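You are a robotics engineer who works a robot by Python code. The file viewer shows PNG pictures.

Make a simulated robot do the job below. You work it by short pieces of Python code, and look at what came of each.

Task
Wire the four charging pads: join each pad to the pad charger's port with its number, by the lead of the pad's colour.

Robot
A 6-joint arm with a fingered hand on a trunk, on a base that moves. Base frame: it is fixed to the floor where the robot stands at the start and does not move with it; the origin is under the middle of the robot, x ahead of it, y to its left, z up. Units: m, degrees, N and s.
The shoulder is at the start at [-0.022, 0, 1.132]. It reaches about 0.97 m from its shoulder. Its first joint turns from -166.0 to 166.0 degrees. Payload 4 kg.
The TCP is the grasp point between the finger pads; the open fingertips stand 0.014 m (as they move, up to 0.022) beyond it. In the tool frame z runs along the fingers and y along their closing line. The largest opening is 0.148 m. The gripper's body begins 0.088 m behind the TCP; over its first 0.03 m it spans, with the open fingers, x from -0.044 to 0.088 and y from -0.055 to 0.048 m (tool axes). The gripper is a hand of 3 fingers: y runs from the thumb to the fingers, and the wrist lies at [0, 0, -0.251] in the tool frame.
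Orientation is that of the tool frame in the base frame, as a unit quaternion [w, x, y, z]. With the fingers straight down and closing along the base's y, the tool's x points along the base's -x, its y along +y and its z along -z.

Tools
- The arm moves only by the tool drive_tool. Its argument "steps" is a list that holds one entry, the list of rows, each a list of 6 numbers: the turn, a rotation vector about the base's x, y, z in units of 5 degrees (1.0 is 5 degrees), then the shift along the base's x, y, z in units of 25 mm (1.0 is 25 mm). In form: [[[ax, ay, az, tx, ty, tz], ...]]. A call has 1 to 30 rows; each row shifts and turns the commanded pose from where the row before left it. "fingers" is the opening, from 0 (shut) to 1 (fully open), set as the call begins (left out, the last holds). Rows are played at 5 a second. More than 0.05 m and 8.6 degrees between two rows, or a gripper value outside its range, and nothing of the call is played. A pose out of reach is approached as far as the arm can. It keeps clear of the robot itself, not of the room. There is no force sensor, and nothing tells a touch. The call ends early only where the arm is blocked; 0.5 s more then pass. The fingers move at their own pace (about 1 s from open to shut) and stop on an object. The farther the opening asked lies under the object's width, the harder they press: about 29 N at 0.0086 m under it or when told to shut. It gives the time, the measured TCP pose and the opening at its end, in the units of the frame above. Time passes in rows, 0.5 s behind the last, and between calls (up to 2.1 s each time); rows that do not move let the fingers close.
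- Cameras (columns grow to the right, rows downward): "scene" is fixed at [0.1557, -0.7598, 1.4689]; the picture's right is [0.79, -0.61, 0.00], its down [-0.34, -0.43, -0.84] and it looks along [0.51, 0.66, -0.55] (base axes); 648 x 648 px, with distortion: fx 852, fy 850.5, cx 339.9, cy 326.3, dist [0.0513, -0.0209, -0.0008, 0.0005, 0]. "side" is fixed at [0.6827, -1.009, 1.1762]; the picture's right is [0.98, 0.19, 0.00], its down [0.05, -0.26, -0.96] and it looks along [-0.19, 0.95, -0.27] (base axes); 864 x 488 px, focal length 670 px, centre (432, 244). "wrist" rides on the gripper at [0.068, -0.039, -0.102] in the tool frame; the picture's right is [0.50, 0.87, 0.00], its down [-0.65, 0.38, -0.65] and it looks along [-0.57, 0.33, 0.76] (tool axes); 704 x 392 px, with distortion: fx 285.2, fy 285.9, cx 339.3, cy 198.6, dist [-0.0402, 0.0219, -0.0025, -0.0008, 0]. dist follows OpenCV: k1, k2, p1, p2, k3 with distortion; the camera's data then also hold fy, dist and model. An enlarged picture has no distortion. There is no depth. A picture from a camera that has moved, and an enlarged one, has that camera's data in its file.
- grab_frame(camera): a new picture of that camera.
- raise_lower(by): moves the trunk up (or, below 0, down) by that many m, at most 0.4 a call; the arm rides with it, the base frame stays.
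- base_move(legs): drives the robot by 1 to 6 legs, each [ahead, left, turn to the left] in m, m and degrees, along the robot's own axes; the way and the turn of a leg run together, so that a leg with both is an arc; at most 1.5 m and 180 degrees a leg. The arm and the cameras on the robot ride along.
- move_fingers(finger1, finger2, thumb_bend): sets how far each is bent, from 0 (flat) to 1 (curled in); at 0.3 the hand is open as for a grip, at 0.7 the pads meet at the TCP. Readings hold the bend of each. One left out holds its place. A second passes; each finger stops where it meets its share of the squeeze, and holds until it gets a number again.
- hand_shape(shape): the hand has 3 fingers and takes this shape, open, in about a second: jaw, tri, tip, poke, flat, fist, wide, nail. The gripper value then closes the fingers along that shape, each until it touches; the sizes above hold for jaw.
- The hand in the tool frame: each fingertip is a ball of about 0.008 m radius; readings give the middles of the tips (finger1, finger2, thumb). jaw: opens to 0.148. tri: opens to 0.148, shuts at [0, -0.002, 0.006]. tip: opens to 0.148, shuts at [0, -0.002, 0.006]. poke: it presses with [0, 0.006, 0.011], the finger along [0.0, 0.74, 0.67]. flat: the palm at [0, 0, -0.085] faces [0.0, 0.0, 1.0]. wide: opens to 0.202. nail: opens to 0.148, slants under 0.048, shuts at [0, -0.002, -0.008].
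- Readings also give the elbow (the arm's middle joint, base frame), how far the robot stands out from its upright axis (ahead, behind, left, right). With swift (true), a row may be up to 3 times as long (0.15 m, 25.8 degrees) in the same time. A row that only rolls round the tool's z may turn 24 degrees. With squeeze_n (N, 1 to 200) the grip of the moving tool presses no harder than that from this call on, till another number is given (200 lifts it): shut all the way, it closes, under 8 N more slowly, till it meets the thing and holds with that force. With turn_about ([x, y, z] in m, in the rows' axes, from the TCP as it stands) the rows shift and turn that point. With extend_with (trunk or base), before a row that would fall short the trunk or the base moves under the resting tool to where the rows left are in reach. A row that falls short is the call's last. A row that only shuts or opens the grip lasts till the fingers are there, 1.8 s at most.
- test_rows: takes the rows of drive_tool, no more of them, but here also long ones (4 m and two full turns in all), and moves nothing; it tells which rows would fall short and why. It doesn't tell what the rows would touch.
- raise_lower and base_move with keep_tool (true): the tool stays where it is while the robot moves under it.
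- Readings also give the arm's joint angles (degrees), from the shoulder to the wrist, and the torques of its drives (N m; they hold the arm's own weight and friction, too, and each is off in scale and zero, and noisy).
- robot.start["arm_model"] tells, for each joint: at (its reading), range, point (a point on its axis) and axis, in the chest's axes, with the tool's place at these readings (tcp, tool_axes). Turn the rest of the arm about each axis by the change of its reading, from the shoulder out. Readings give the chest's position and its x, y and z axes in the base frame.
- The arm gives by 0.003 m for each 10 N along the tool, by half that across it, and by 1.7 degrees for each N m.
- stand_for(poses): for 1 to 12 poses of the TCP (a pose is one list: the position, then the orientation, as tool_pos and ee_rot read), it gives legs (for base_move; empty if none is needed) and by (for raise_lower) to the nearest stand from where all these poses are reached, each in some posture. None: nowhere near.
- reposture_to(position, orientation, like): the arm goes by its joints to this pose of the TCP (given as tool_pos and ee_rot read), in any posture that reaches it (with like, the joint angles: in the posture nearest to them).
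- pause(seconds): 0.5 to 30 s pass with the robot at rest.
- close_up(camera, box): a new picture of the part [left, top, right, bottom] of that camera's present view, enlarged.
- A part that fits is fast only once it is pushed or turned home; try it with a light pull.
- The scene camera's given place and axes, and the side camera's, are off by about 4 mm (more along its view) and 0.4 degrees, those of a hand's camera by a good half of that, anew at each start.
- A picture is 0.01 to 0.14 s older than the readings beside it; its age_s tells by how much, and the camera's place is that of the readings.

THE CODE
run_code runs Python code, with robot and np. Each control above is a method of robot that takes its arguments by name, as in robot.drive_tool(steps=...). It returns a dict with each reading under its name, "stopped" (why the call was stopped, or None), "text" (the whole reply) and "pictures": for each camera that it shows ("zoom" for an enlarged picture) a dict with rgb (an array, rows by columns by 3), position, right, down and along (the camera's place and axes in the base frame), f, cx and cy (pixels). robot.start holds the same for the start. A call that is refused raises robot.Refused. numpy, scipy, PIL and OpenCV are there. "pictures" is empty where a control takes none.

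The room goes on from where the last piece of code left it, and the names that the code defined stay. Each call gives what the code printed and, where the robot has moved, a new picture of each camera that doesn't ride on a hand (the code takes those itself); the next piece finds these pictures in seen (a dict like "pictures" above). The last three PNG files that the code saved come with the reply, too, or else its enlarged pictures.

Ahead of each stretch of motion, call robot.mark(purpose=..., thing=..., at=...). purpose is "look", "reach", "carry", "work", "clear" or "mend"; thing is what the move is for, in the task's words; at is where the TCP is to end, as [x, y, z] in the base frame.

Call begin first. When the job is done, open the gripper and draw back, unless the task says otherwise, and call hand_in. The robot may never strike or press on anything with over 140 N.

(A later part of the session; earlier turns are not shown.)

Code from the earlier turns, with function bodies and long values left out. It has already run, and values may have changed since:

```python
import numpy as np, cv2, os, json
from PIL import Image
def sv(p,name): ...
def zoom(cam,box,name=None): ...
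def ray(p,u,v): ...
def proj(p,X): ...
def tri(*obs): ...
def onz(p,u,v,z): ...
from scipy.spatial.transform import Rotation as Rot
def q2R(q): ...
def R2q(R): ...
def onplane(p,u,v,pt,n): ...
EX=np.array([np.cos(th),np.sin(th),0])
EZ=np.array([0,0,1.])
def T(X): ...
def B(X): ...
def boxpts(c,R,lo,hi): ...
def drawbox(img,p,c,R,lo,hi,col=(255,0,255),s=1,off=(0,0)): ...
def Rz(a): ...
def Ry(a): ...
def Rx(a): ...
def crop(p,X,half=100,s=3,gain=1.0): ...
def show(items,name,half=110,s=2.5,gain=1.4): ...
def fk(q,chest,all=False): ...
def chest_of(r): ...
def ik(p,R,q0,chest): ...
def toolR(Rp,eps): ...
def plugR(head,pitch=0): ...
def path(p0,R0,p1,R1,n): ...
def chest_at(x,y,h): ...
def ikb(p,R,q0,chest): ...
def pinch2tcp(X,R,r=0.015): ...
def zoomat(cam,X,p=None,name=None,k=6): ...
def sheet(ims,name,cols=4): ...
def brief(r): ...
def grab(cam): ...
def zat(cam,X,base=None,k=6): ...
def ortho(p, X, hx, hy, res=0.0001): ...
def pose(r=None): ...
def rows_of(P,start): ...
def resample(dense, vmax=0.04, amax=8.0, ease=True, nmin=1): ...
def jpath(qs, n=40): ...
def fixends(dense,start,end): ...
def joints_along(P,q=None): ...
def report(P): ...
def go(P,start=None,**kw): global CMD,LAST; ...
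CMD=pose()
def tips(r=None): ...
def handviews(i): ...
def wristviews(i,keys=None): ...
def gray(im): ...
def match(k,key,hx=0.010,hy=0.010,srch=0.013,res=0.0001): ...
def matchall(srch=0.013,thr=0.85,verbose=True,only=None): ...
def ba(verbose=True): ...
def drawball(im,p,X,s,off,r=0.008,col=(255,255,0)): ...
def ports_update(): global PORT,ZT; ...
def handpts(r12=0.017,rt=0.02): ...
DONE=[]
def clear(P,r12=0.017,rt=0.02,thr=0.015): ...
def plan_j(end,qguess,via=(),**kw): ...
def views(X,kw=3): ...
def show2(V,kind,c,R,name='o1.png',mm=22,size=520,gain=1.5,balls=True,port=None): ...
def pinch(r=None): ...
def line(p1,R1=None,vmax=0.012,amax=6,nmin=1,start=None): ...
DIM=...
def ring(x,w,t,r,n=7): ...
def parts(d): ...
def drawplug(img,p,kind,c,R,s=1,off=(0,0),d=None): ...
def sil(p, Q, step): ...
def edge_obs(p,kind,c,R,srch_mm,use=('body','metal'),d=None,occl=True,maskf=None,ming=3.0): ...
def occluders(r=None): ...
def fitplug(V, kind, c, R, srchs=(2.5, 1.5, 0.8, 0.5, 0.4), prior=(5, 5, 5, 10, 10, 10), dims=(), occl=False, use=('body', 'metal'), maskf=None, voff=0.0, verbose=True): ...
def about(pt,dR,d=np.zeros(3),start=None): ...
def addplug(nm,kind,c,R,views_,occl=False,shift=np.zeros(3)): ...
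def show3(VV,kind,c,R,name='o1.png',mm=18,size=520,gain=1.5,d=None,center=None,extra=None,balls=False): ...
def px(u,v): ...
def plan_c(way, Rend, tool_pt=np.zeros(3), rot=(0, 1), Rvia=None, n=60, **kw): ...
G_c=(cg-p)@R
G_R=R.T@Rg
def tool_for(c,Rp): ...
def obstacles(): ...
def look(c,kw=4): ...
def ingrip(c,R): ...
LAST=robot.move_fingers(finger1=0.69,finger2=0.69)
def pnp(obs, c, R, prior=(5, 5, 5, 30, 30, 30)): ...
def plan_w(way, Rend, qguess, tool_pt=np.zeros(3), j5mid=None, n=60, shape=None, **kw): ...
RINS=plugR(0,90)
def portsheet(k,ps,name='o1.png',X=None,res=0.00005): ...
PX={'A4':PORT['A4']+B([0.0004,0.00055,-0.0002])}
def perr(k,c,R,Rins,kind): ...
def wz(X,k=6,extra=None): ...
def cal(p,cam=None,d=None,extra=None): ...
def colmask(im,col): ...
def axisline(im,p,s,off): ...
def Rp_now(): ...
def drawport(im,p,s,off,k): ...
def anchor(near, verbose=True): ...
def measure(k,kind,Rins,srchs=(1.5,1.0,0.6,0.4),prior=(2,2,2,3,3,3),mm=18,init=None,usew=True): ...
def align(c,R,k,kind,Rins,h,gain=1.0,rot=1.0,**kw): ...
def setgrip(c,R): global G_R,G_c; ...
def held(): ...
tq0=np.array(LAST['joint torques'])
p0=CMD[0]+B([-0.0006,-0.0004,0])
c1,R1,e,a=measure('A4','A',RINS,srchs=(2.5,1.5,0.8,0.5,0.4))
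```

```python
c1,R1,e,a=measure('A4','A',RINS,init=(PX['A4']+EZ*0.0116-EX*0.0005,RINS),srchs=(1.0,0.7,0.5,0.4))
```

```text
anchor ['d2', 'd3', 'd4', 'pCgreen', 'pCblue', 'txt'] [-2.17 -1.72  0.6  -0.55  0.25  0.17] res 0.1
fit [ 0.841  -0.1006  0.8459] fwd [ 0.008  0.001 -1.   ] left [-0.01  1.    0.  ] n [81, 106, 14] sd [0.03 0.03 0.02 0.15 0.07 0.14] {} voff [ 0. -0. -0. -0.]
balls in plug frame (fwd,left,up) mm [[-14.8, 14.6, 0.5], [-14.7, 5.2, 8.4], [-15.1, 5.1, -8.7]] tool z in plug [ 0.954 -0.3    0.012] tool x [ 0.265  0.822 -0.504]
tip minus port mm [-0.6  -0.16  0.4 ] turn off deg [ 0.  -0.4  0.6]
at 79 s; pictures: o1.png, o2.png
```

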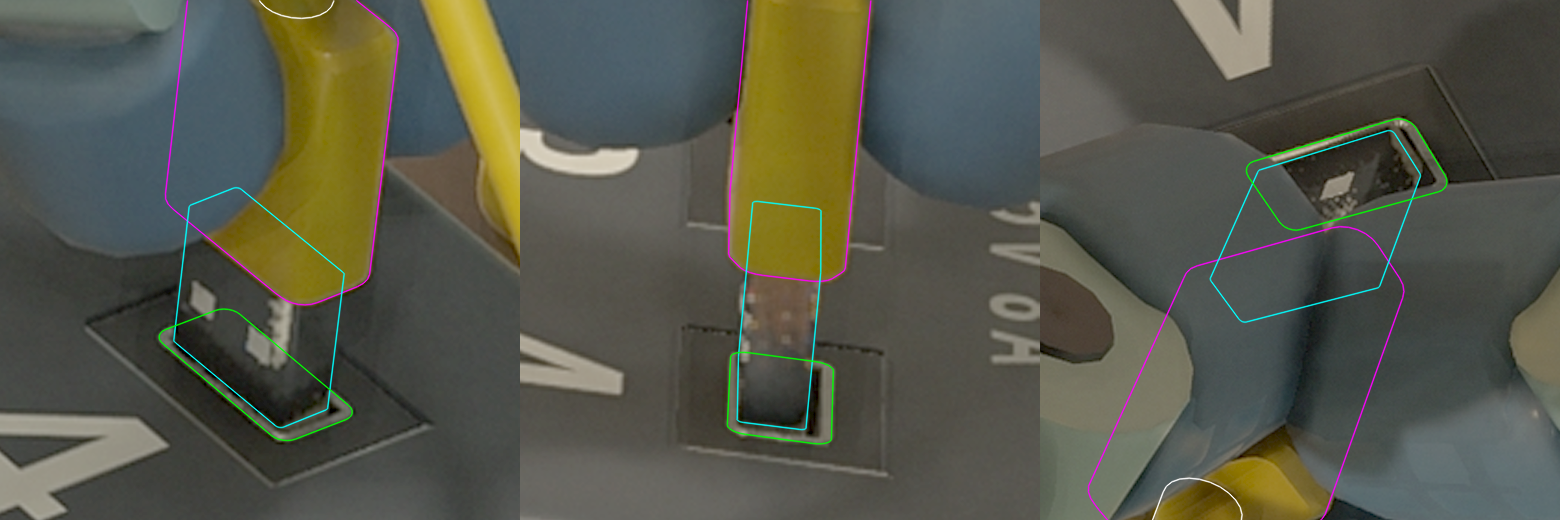

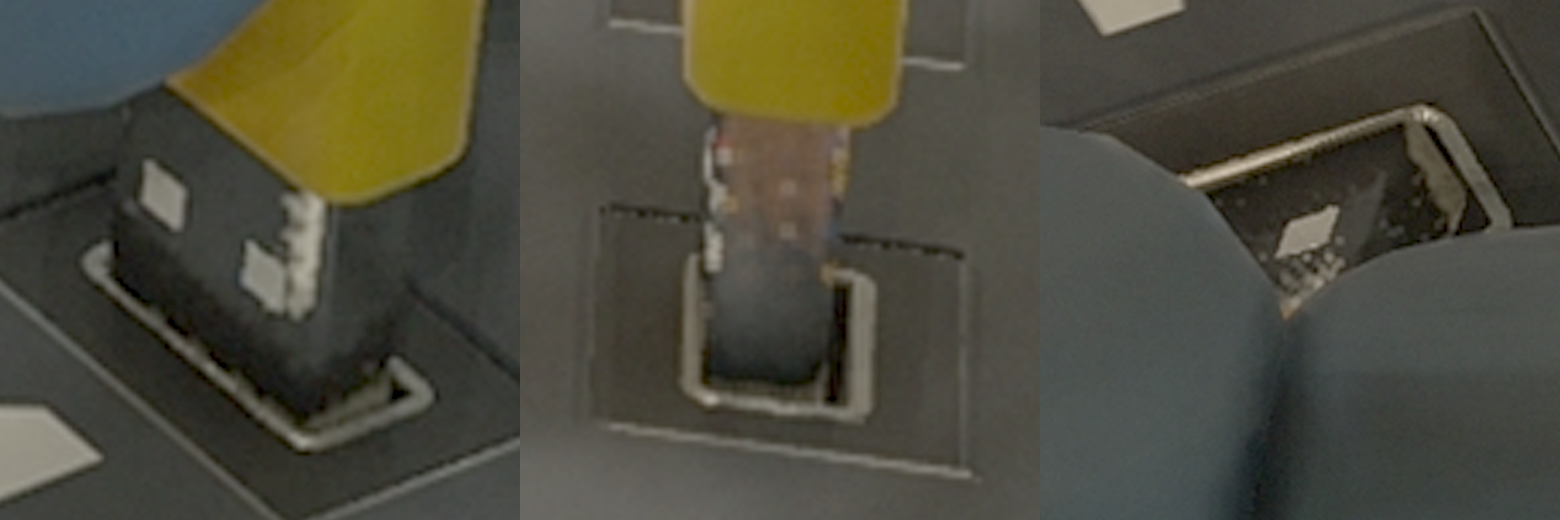

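```python
import inspect
robot.mark(purpose='work',thing='yellow lead: large plug into charger port 4',at=list(map(float,CMD[0]+B([0.0008,0.00015,0.003]))))
p,R=CMD
P=[(p+B([0.0001,0,0.0016]),R),(p+B([0.0003,0.00005,0.0032]),R),(p+B([0.0008,0.00015,0.0032]),R)]
r=go(P)
print(np.array(r['joint torques'])-tq0)
c0=PX['A4']+EZ*(0.0116+0.0002)
c,R,e,a=measure('A4','A',RINS,init=(c0,RINS))
```

```text
t 79.4 T [ 0.8409 -0.0894  0.8643] err mm [-2.3  1.1  1.9] deg [ 0.06 -0.01 -0.01] w 0.0071 [0.72, 0.7, 0.68] [[0.0037, 0.002, 0.0032], [-0.0083, 0.0047, 0.005], [0.0001, -0.0101, 0.0045]] [27.9, 32.3, 0.0, 86.2, -15.5, 46.2, -39.7]
[-0.37  1.12  0.27  0.56  0.2   0.   -0.1 ]
anchor ['d2', 'd3', 'd4', 'pCgreen', 'pCblue', 'txt'] [-2.37 -1.67  0.67 -0.5   0.31  0.18] res 0.13
fit [ 0.8411 -0.1004  0.8459] fwd [ 0.013  0.004 -1.   ] left [0.011 1.    0.004] n [79, 106, 15] sd [0.04 0.03 0.02 0.15 0.08 0.15] {} voff [ 0. -0. -0. -0.]
balls in plug frame (fwd,left,up) mm [[-14.1, 14.1, -0.3], [-15.1, 5.2, 8.3], [-15.6, 4.8, -8.7]] tool z in plug [ 0.953 -0.303  0.011] tool x [ 0.264  0.811 -0.522]
tip minus port mm [-0.41  0.12  0.33] turn off deg [ 0.3 -0.7 -0.7]
at 80 s; pictures: scene, side, o1.png, o2.png
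```

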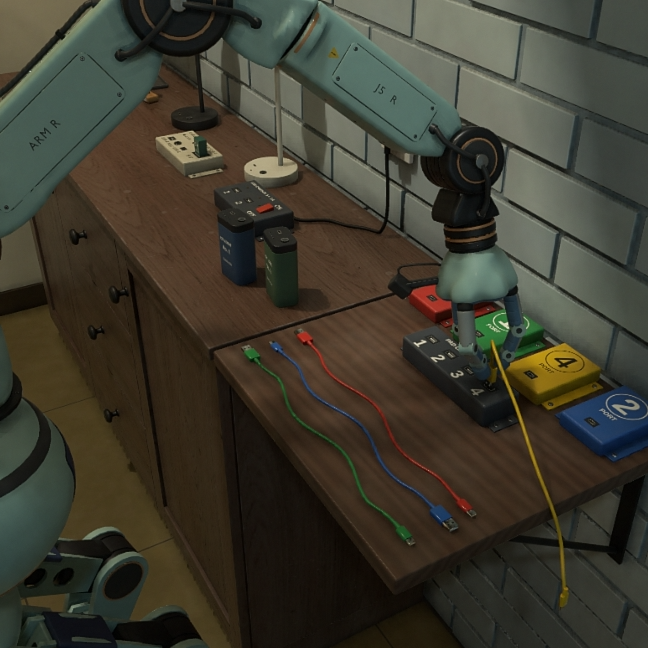

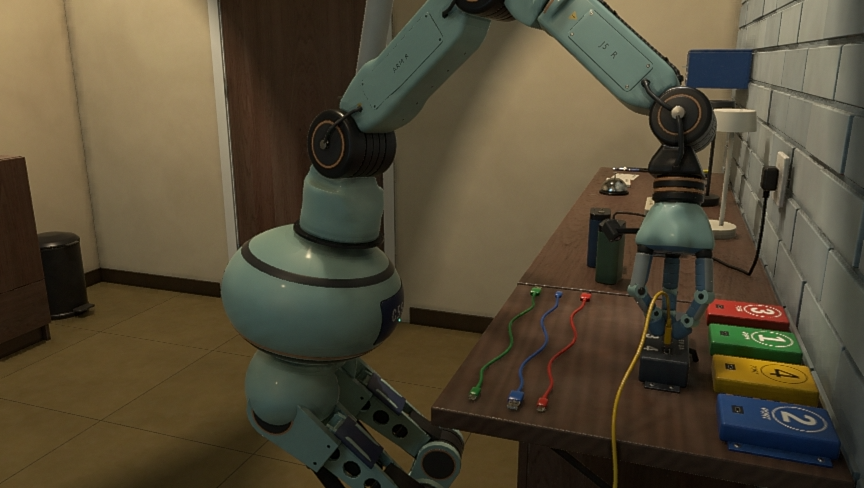

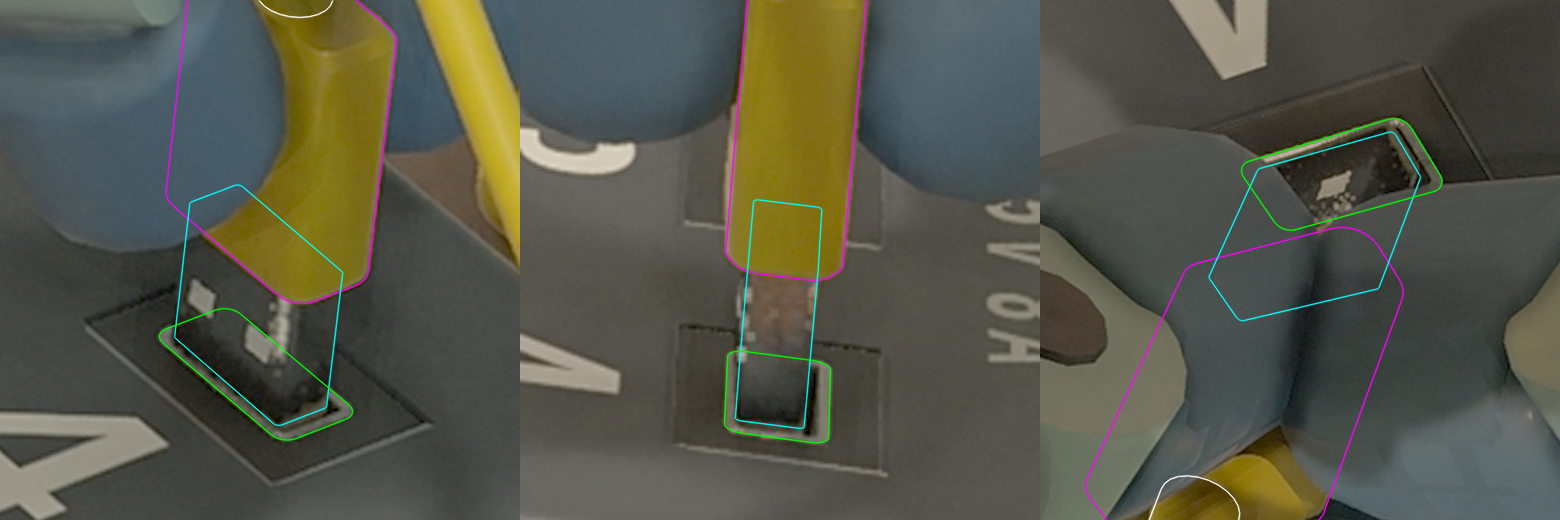

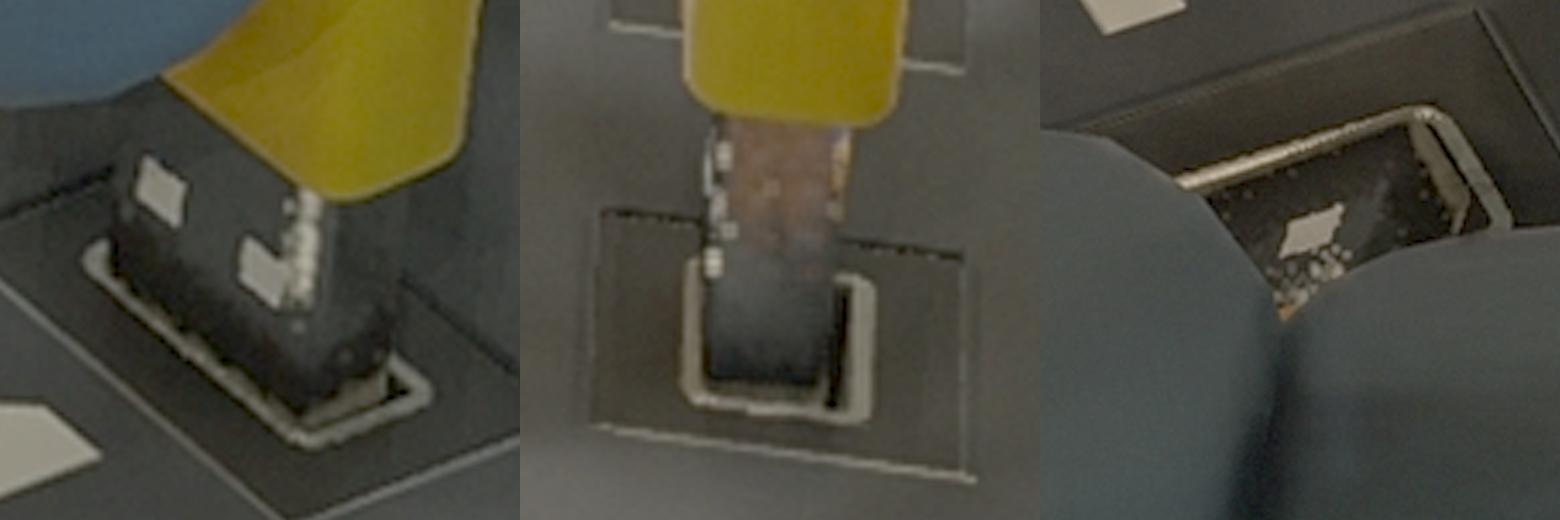

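```python
p,R=CMD
P=[(p+B([0.0003,0,0.0]),R),(p+B([0.0006,0.0,0.0]),R)]
r=go(P)
print(np.array(r['joint torques'])-tq0)
c,R,e,a=measure('A4','A',RINS,init=(c+EX*0.0004,R if False else RINS))
```

```text
t 80.2 T [ 0.8424 -0.0908  0.8649] err mm [-1.4 -0.3  2.5] deg [ 0.06 -0.01 -0.01] w 0.0071 [0.72, 0.7, 0.68] [[0.0037, 0.002, 0.0032], [-0.0083, 0.0047, 0.005], [0.0001, -0.0101, 0.0045]] [27.8, 32.5, 0.0, 85.9, -15.5, 46.4, -39.7]
[-0.9   0.2   0.17  0.03  0.08  0.    0.01]
anchor ['d2', 'd3', 'd4', 'pCgreen', 'pCblue', 'txt'] [-1.85  0.35 -1.   -0.42 -0.53  0.3 ] res 0.14
fit [ 0.8421 -0.1     0.8456] fwd [ 0.004  0.001 -1.   ] left [0.009 1.    0.001] n [77, 125, 11] sd [0.03 0.03 0.02 0.19 0.06 0.15] {} voff [ 0. -0. -0. -0.]
balls in plug frame (fwd,left,up) mm [[-15.0, 12.3, 0.2], [-16.1, 3.4, 8.7], [-16.4, 3.0, -8.3]] tool z in plug [ 0.954 -0.299  0.019] tool x [ 0.265  0.814 -0.517]
tip minus port mm [0.45 0.41 0.08] turn off deg [ 0.  -0.2 -0.5]
at 80 s; pictures: scene, side, o1.png, o2.png
```

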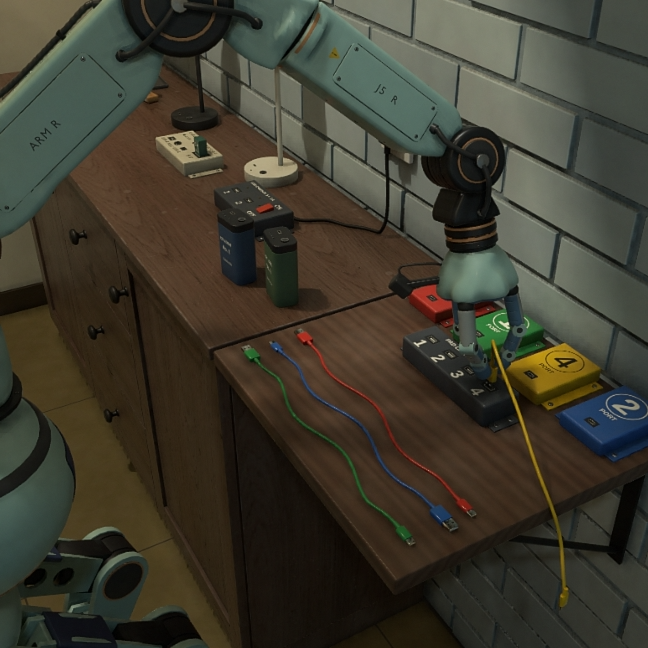

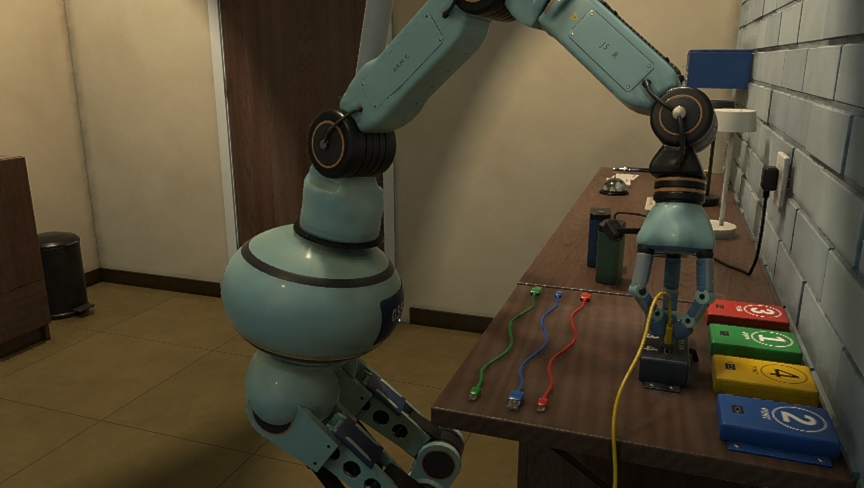

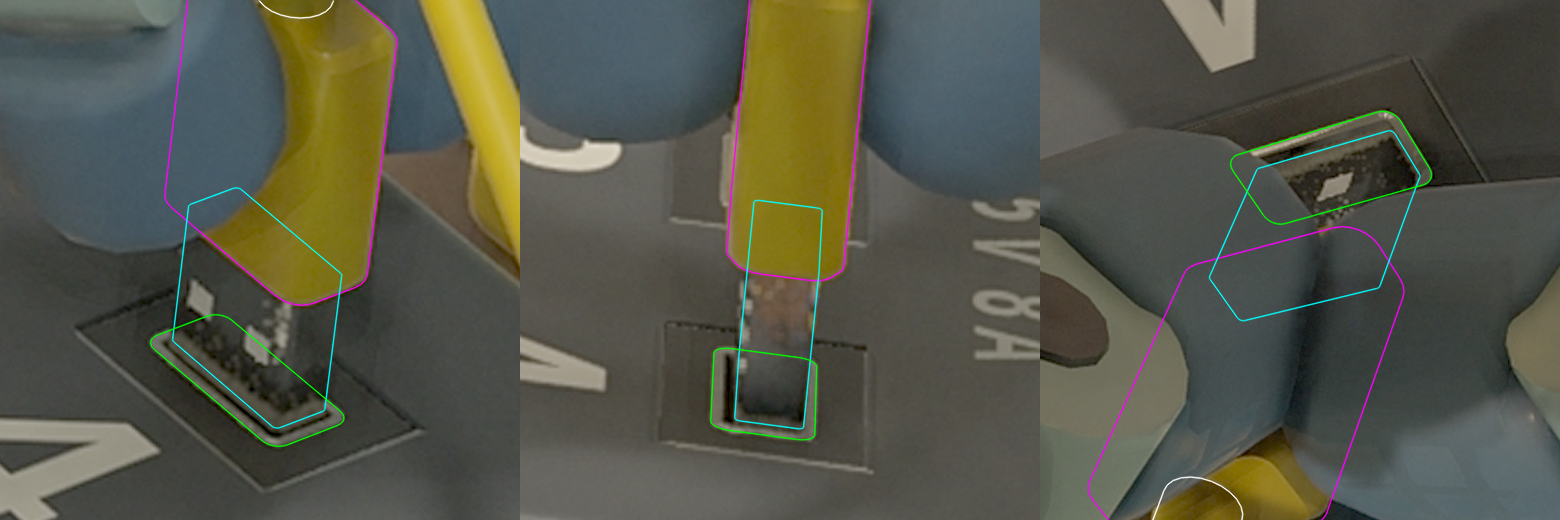

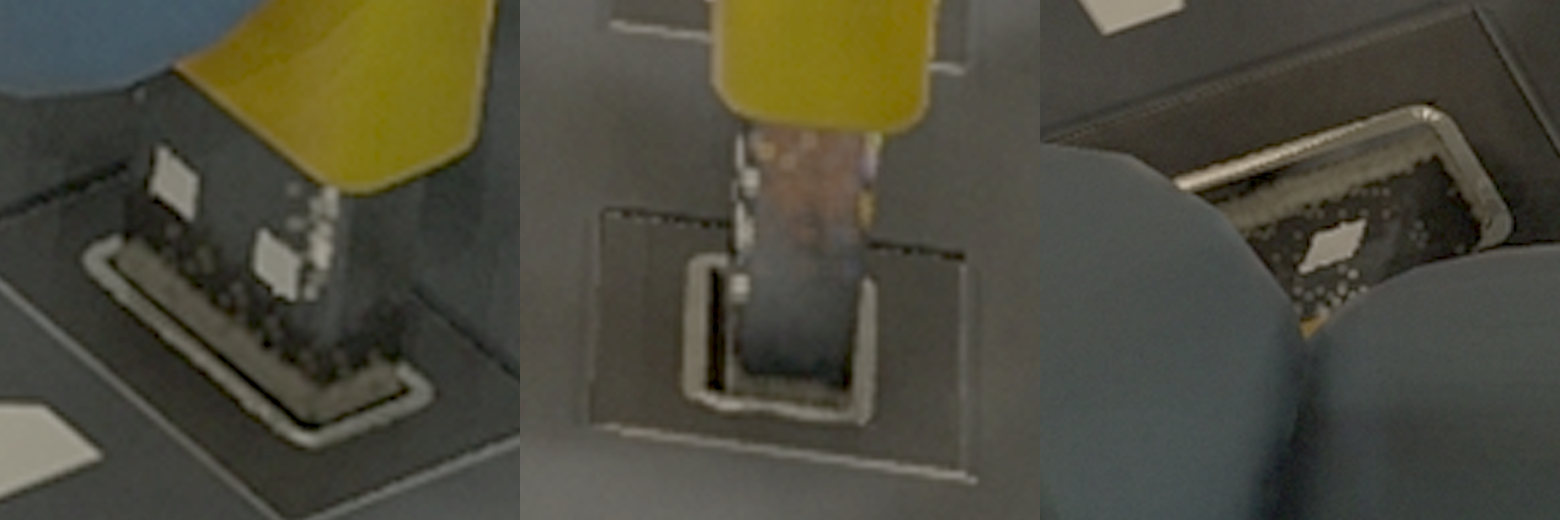

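```python
p,R=CMD
P=[(p+B([-0.00025,-0.00025,-0.0006]),R),(p+B([-0.0004,-0.00035,-0.0015]),R),(p+B([-0.0004,-0.00035,-0.003]),R)]
r=go(P)
print(np.array(r['joint torques'])-tq0)
c0=PX['A4']+EZ*(0.0116-0.0012)
c,R,e,a=measure('A4','A',RINS,init=(c0,RINS),srchs=(2.2,1.5,1.0,0.6,0.4))
```

```text
t 81.4 T [ 0.8412 -0.0914  0.8615] err mm [-2.2 -0.6  2.1] deg [-0.05  0.04 -0.02] w 0.0063 [0.72, 0.7, 0.68] [[0.0037, 0.002, 0.0032], [-0.0083, 0.0047, 0.005], [0.0001, -0.0101, 0.0045]] [27.9, 32.6, 0.0, 86.1, -15.6, 46.0, -39.5]
[-1.06  1.51 -0.22  1.22  0.09 -0.11  0.  ]
anchor ['d2', 'd3', 'd4', 'pCgreen', 'pCblue', 'txt'] [-1.78 -0.74 -1.26 -0.76 -0.64  0.14] res 0.13
fit [ 0.8415 -0.1005  0.8432] fwd [ 0.012  0.005 -1.   ] left [-0.023  1.     0.005] n [70, 93, 11] sd [0.04 0.03 0.02 0.15 0.1  0.18] {} voff [-0.  0.  0.  0.]
balls in plug frame (fwd,left,up) mm [[-13.9, 12.2, 0.0], [-15.0, 3.0, 8.3], [-15.4, 3.1, -8.7]] tool z in plug [ 0.952 -0.305  0.   ] tool x [ 0.266  0.828 -0.494]
tip minus port mm [-0.01 -0.01 -2.29] turn off deg [ 0.3 -0.7  1.3]
at 82 s; pictures: scene, side, o1.png, o2.png
```

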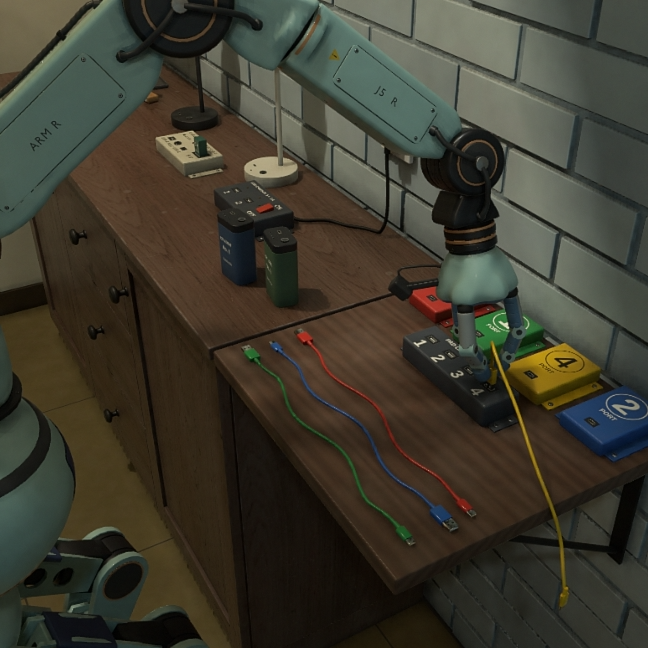

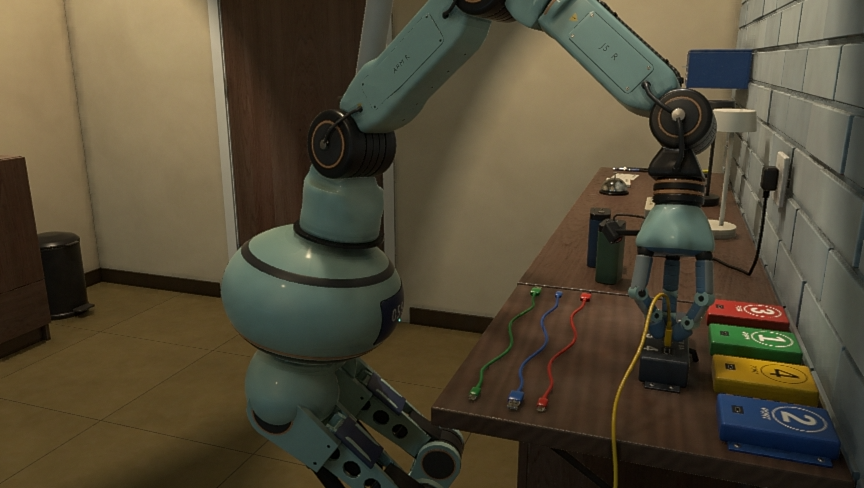

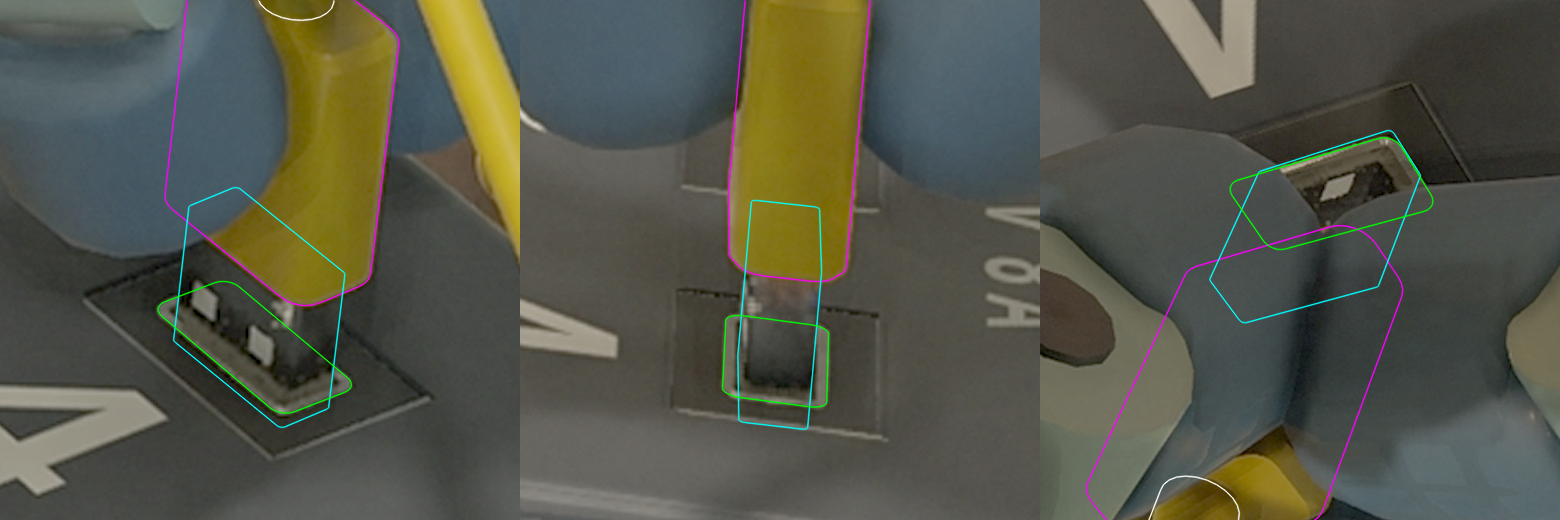

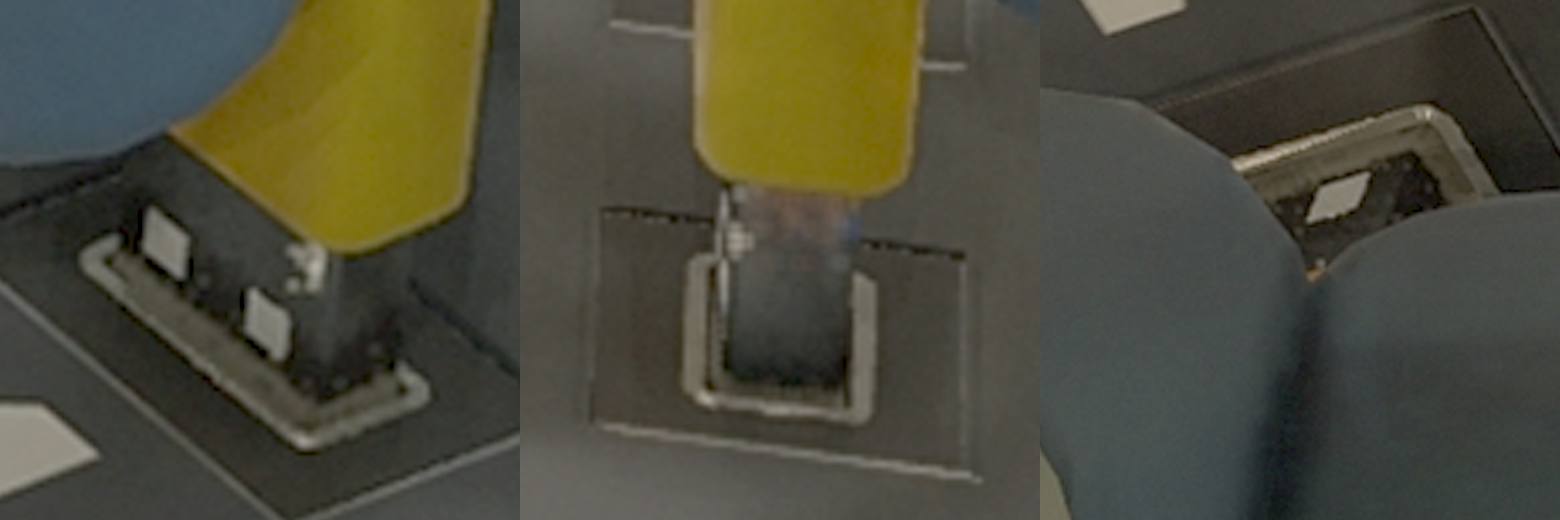

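```python
p,R=CMD
robot.mark(purpose='work',thing='yellow lead: push large plug home in port 4',at=list(map(float,p-EZ*0.012)))
P=[(p-EZ*d,R) for d in (0.002,0.0045,0.007,0.0095,0.012)]
r=go(P)
print(np.array(r['joint torques'])-tq0)
c0=PX['A4']+EZ*(0.0015)
V=look(c0)
show3(V,'A',c0,RINS,mm=18,center=c0,gain=1.9,extra=lambda im,p,s,off:drawport(im,p,s,off,'A4'))
show3(V,None,c0,RINS,mm=10,center=PX['A4']+EZ*0.003,gain=1.9,name='o2.png')
```

```text
t 83.0 T [ 0.8413 -0.0906  0.8537] err mm [-2.2  0.2  6.3] deg [-0.3  -0.2   0.11] w 0.0064 [0.72, 0.7, 0.68] [[0.0037, 0.002, 0.0032], [-0.0083, 0.0047, 0.005], [0.0001, -0.0101, 0.0045]] [27.7, 33.3, 0.0, 86.5, -16.2, 44.9, -38.7]
[-0.87  5.84 -0.1   3.26  0.56 -0.25 -0.02]
at 84 s; pictures: scene, side, o1.png, o2.png
```

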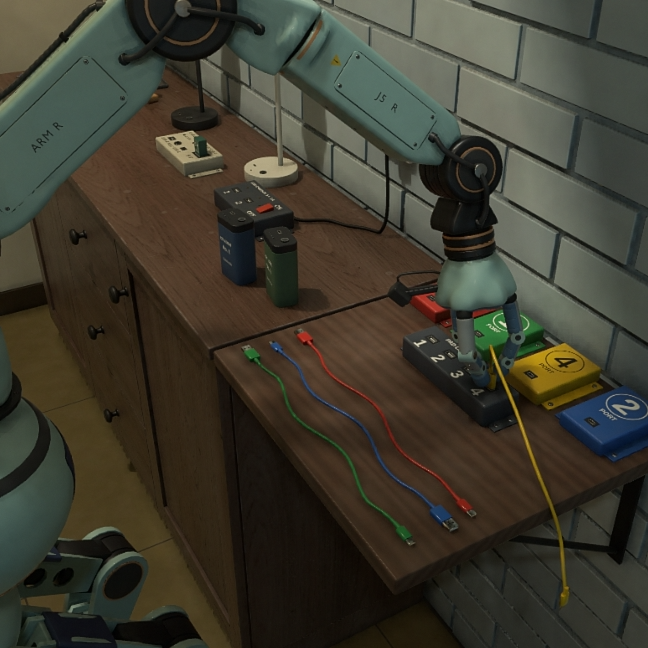

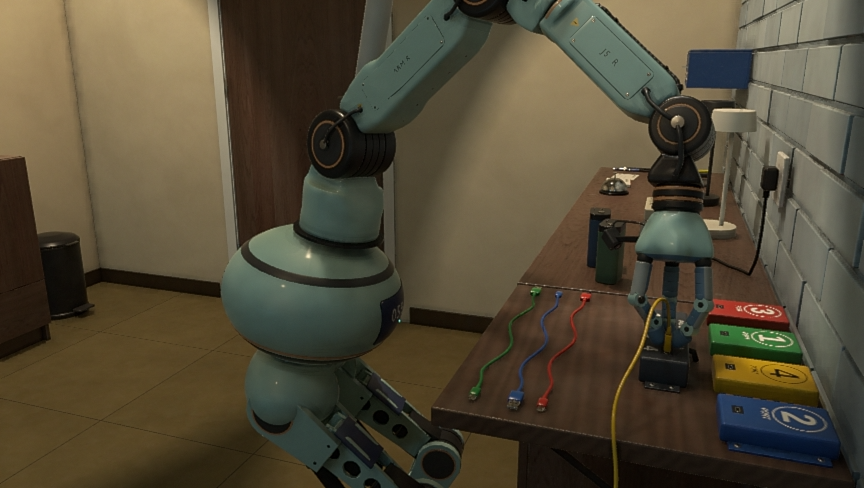

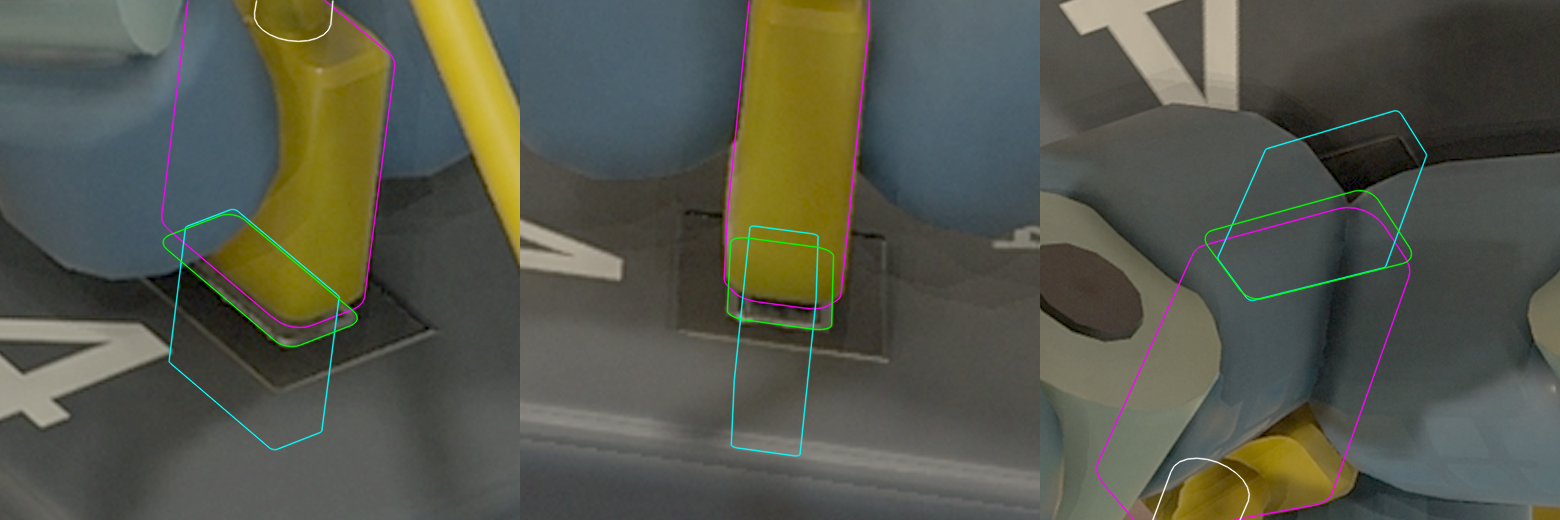

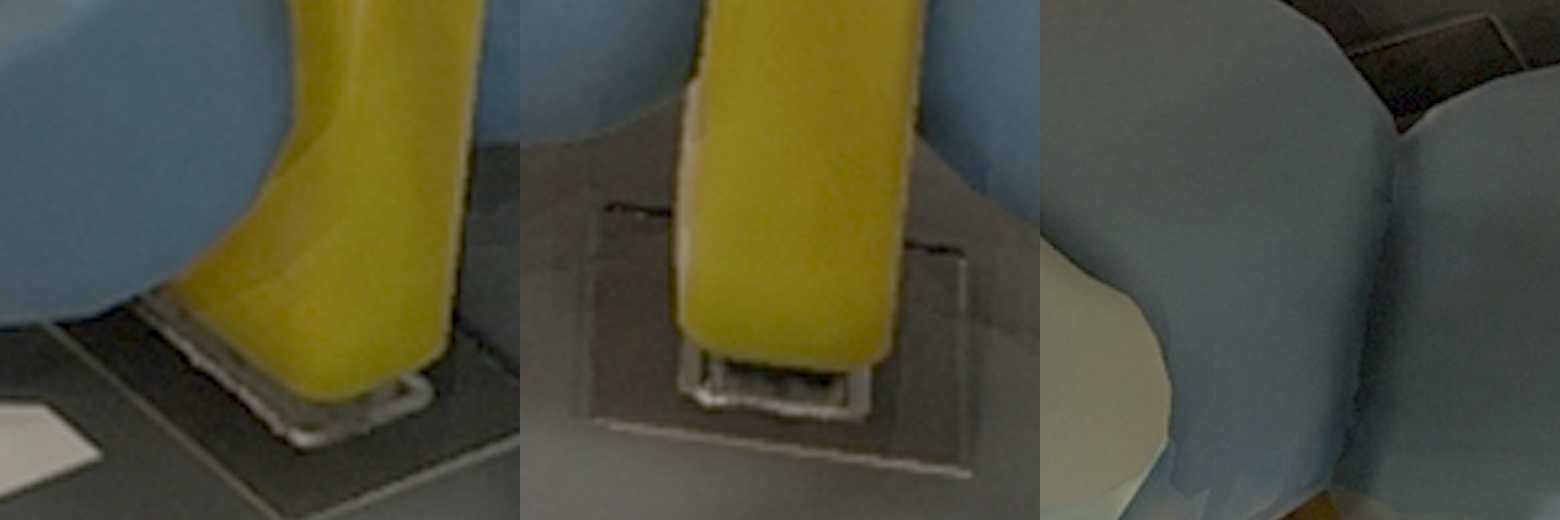

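```python
c1,R1,e,a=measure('A4','A',RINS,init=(PX['A4']+EZ*0.002,RINS),srchs=(1.0,0.6,0.4),usew=False)
p,R=CMD
r=go([(p-EZ*0.0013,R),(p-EZ*0.0025,R)])
print(np.array(r['joint torques'])-tq0)
c2,R2,e,a=measure('A4','A',RINS,init=(c1-EZ*0.0005,RINS),srchs=(1.5,1.0,0.6,0.4),usew=False)
```

```text
anchor ['d2', 'd3', 'pCgreen', 'pCyel'] [-1.25 -0.17 -0.81 -0.79 -0.07 -0.23] res 0.04
fit [ 0.8417 -0.1006  0.8357] fwd [ 0.002 -0.033 -0.999] left [-0.016  0.999 -0.033] n [52, 73] sd [0.04 0.06 0.02 0.19 0.13 0.28] {} voff [ 0. -0.]
balls in plug frame (fwd,left,up) mm [[-14.1, 12.5, -0.2], [-15.0, 3.3, 8.1], [-15.2, 3.3, -8.9]] tool z in plug [ 0.962 -0.274  0.017] tool x [ 0.245  0.832 -0.497]
tip minus port mm [-0.02 -0.51 -9.8 ] turn off deg [-1.9 -0.1  0.9]
t 84.6 T [ 0.8419 -0.0904  0.8511] err mm [-1.6  0.4  6.2] deg [-0.26 -0.1   0.1 ] w 0.0078 [0.72, 0.7, 0.68] [[0.0037, 0.002, 0.0032], [-0.0083, 0.0047, 0.005], [0.0001, -0.0101, 0.0045]] [27.7, 33.6, 0.0, 86.4, -16.1, 44.7, -38.8]
[ 0.07  5.48 -0.2   2.61  0.32 -0.34 -0.04]
anchor ['d2', 'd3', 'pCgreen', 'pCyel'] [-0.17 -1.45  0.44 -0.13 -0.3   0.64] res 0.07
fit [ 0.8417 -0.1007  0.8339] fwd [-0.009 -0.026 -1.   ] left [-0.019  0.999 -0.026] n [48, 51] sd [0.06 0.07 0.03 0.23 0.16 0.3 ] {} voff [-0.  0.]
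balls in plug frame (fwd,left,up) mm [[-13.2, 13.0, 0.2], [-14.2, 3.8, 8.5], [-14.3, 3.8, -8.5]] tool z in plug [ 0.96  -0.279  0.025] tool x [ 0.255  0.832 -0.492]
tip minus port mm [ -0.12  -0.58 -11.59] turn off deg [-1.5  0.5  1.1]
at 85 s; pictures: scene, side, o1.png, o2.png
```

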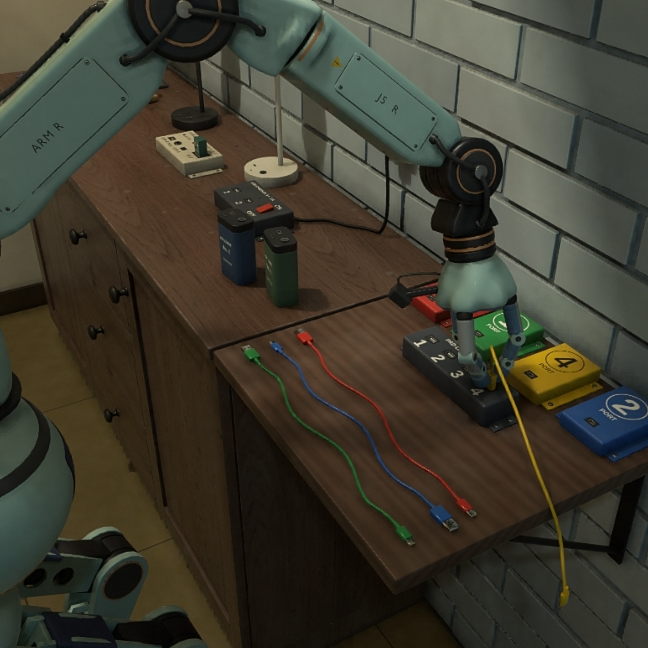

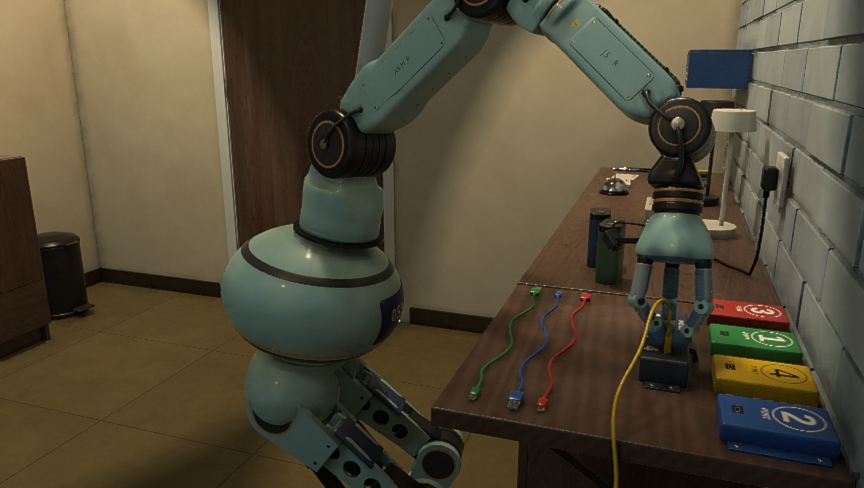

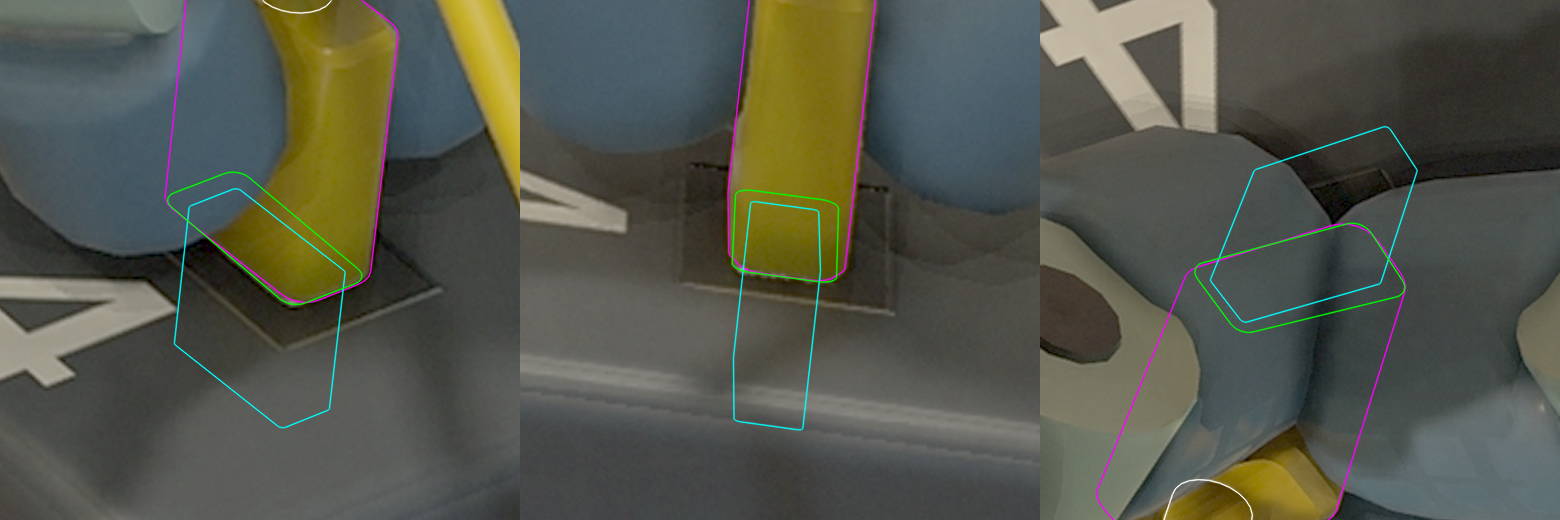

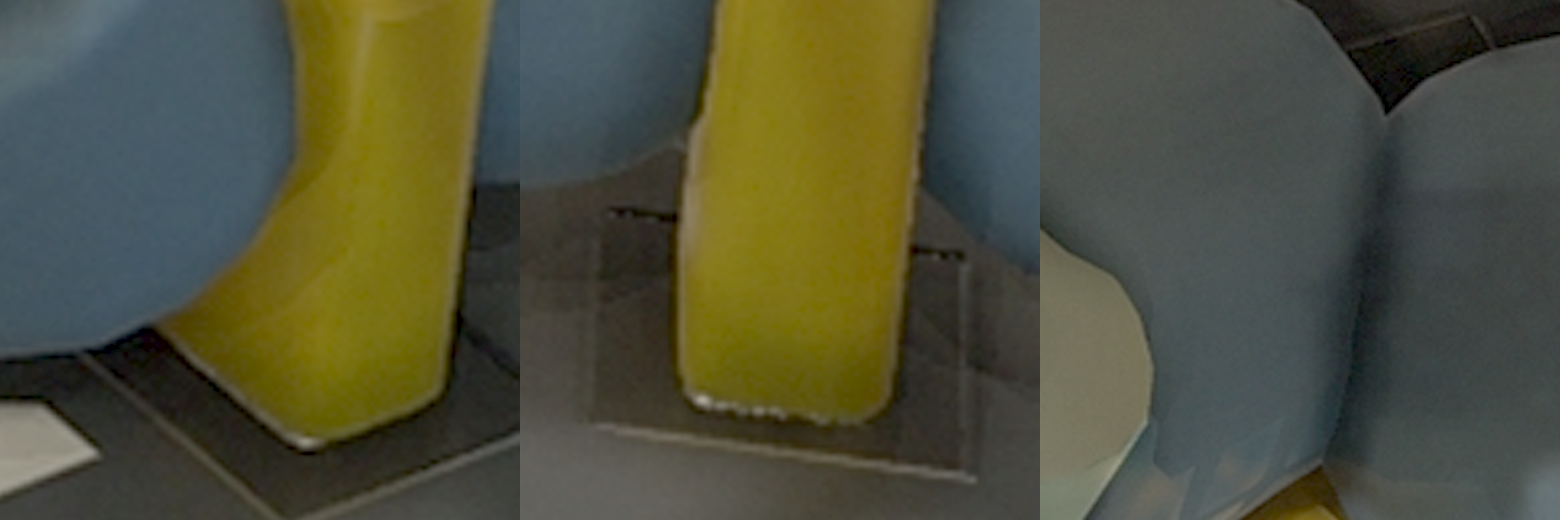

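```python
DONE.append('A4')
wb=grab('wrist')
sv(wb['rgb'],'o1.png') if False else Image.fromarray(wb['rgb']).resize((1408,784)).save('o1.png')
sb=grab('scene')
z=cal(robot.close_up(camera='scene',box=[510,540,618,648])['pictures']['zoom'],'scene');Image.fromarray((255*(z['rgb']/255.)**0.6).astype(np.uint8)).save('o2.png')
```

```text
at 85 s; pictures: o1.png, o2.png
```

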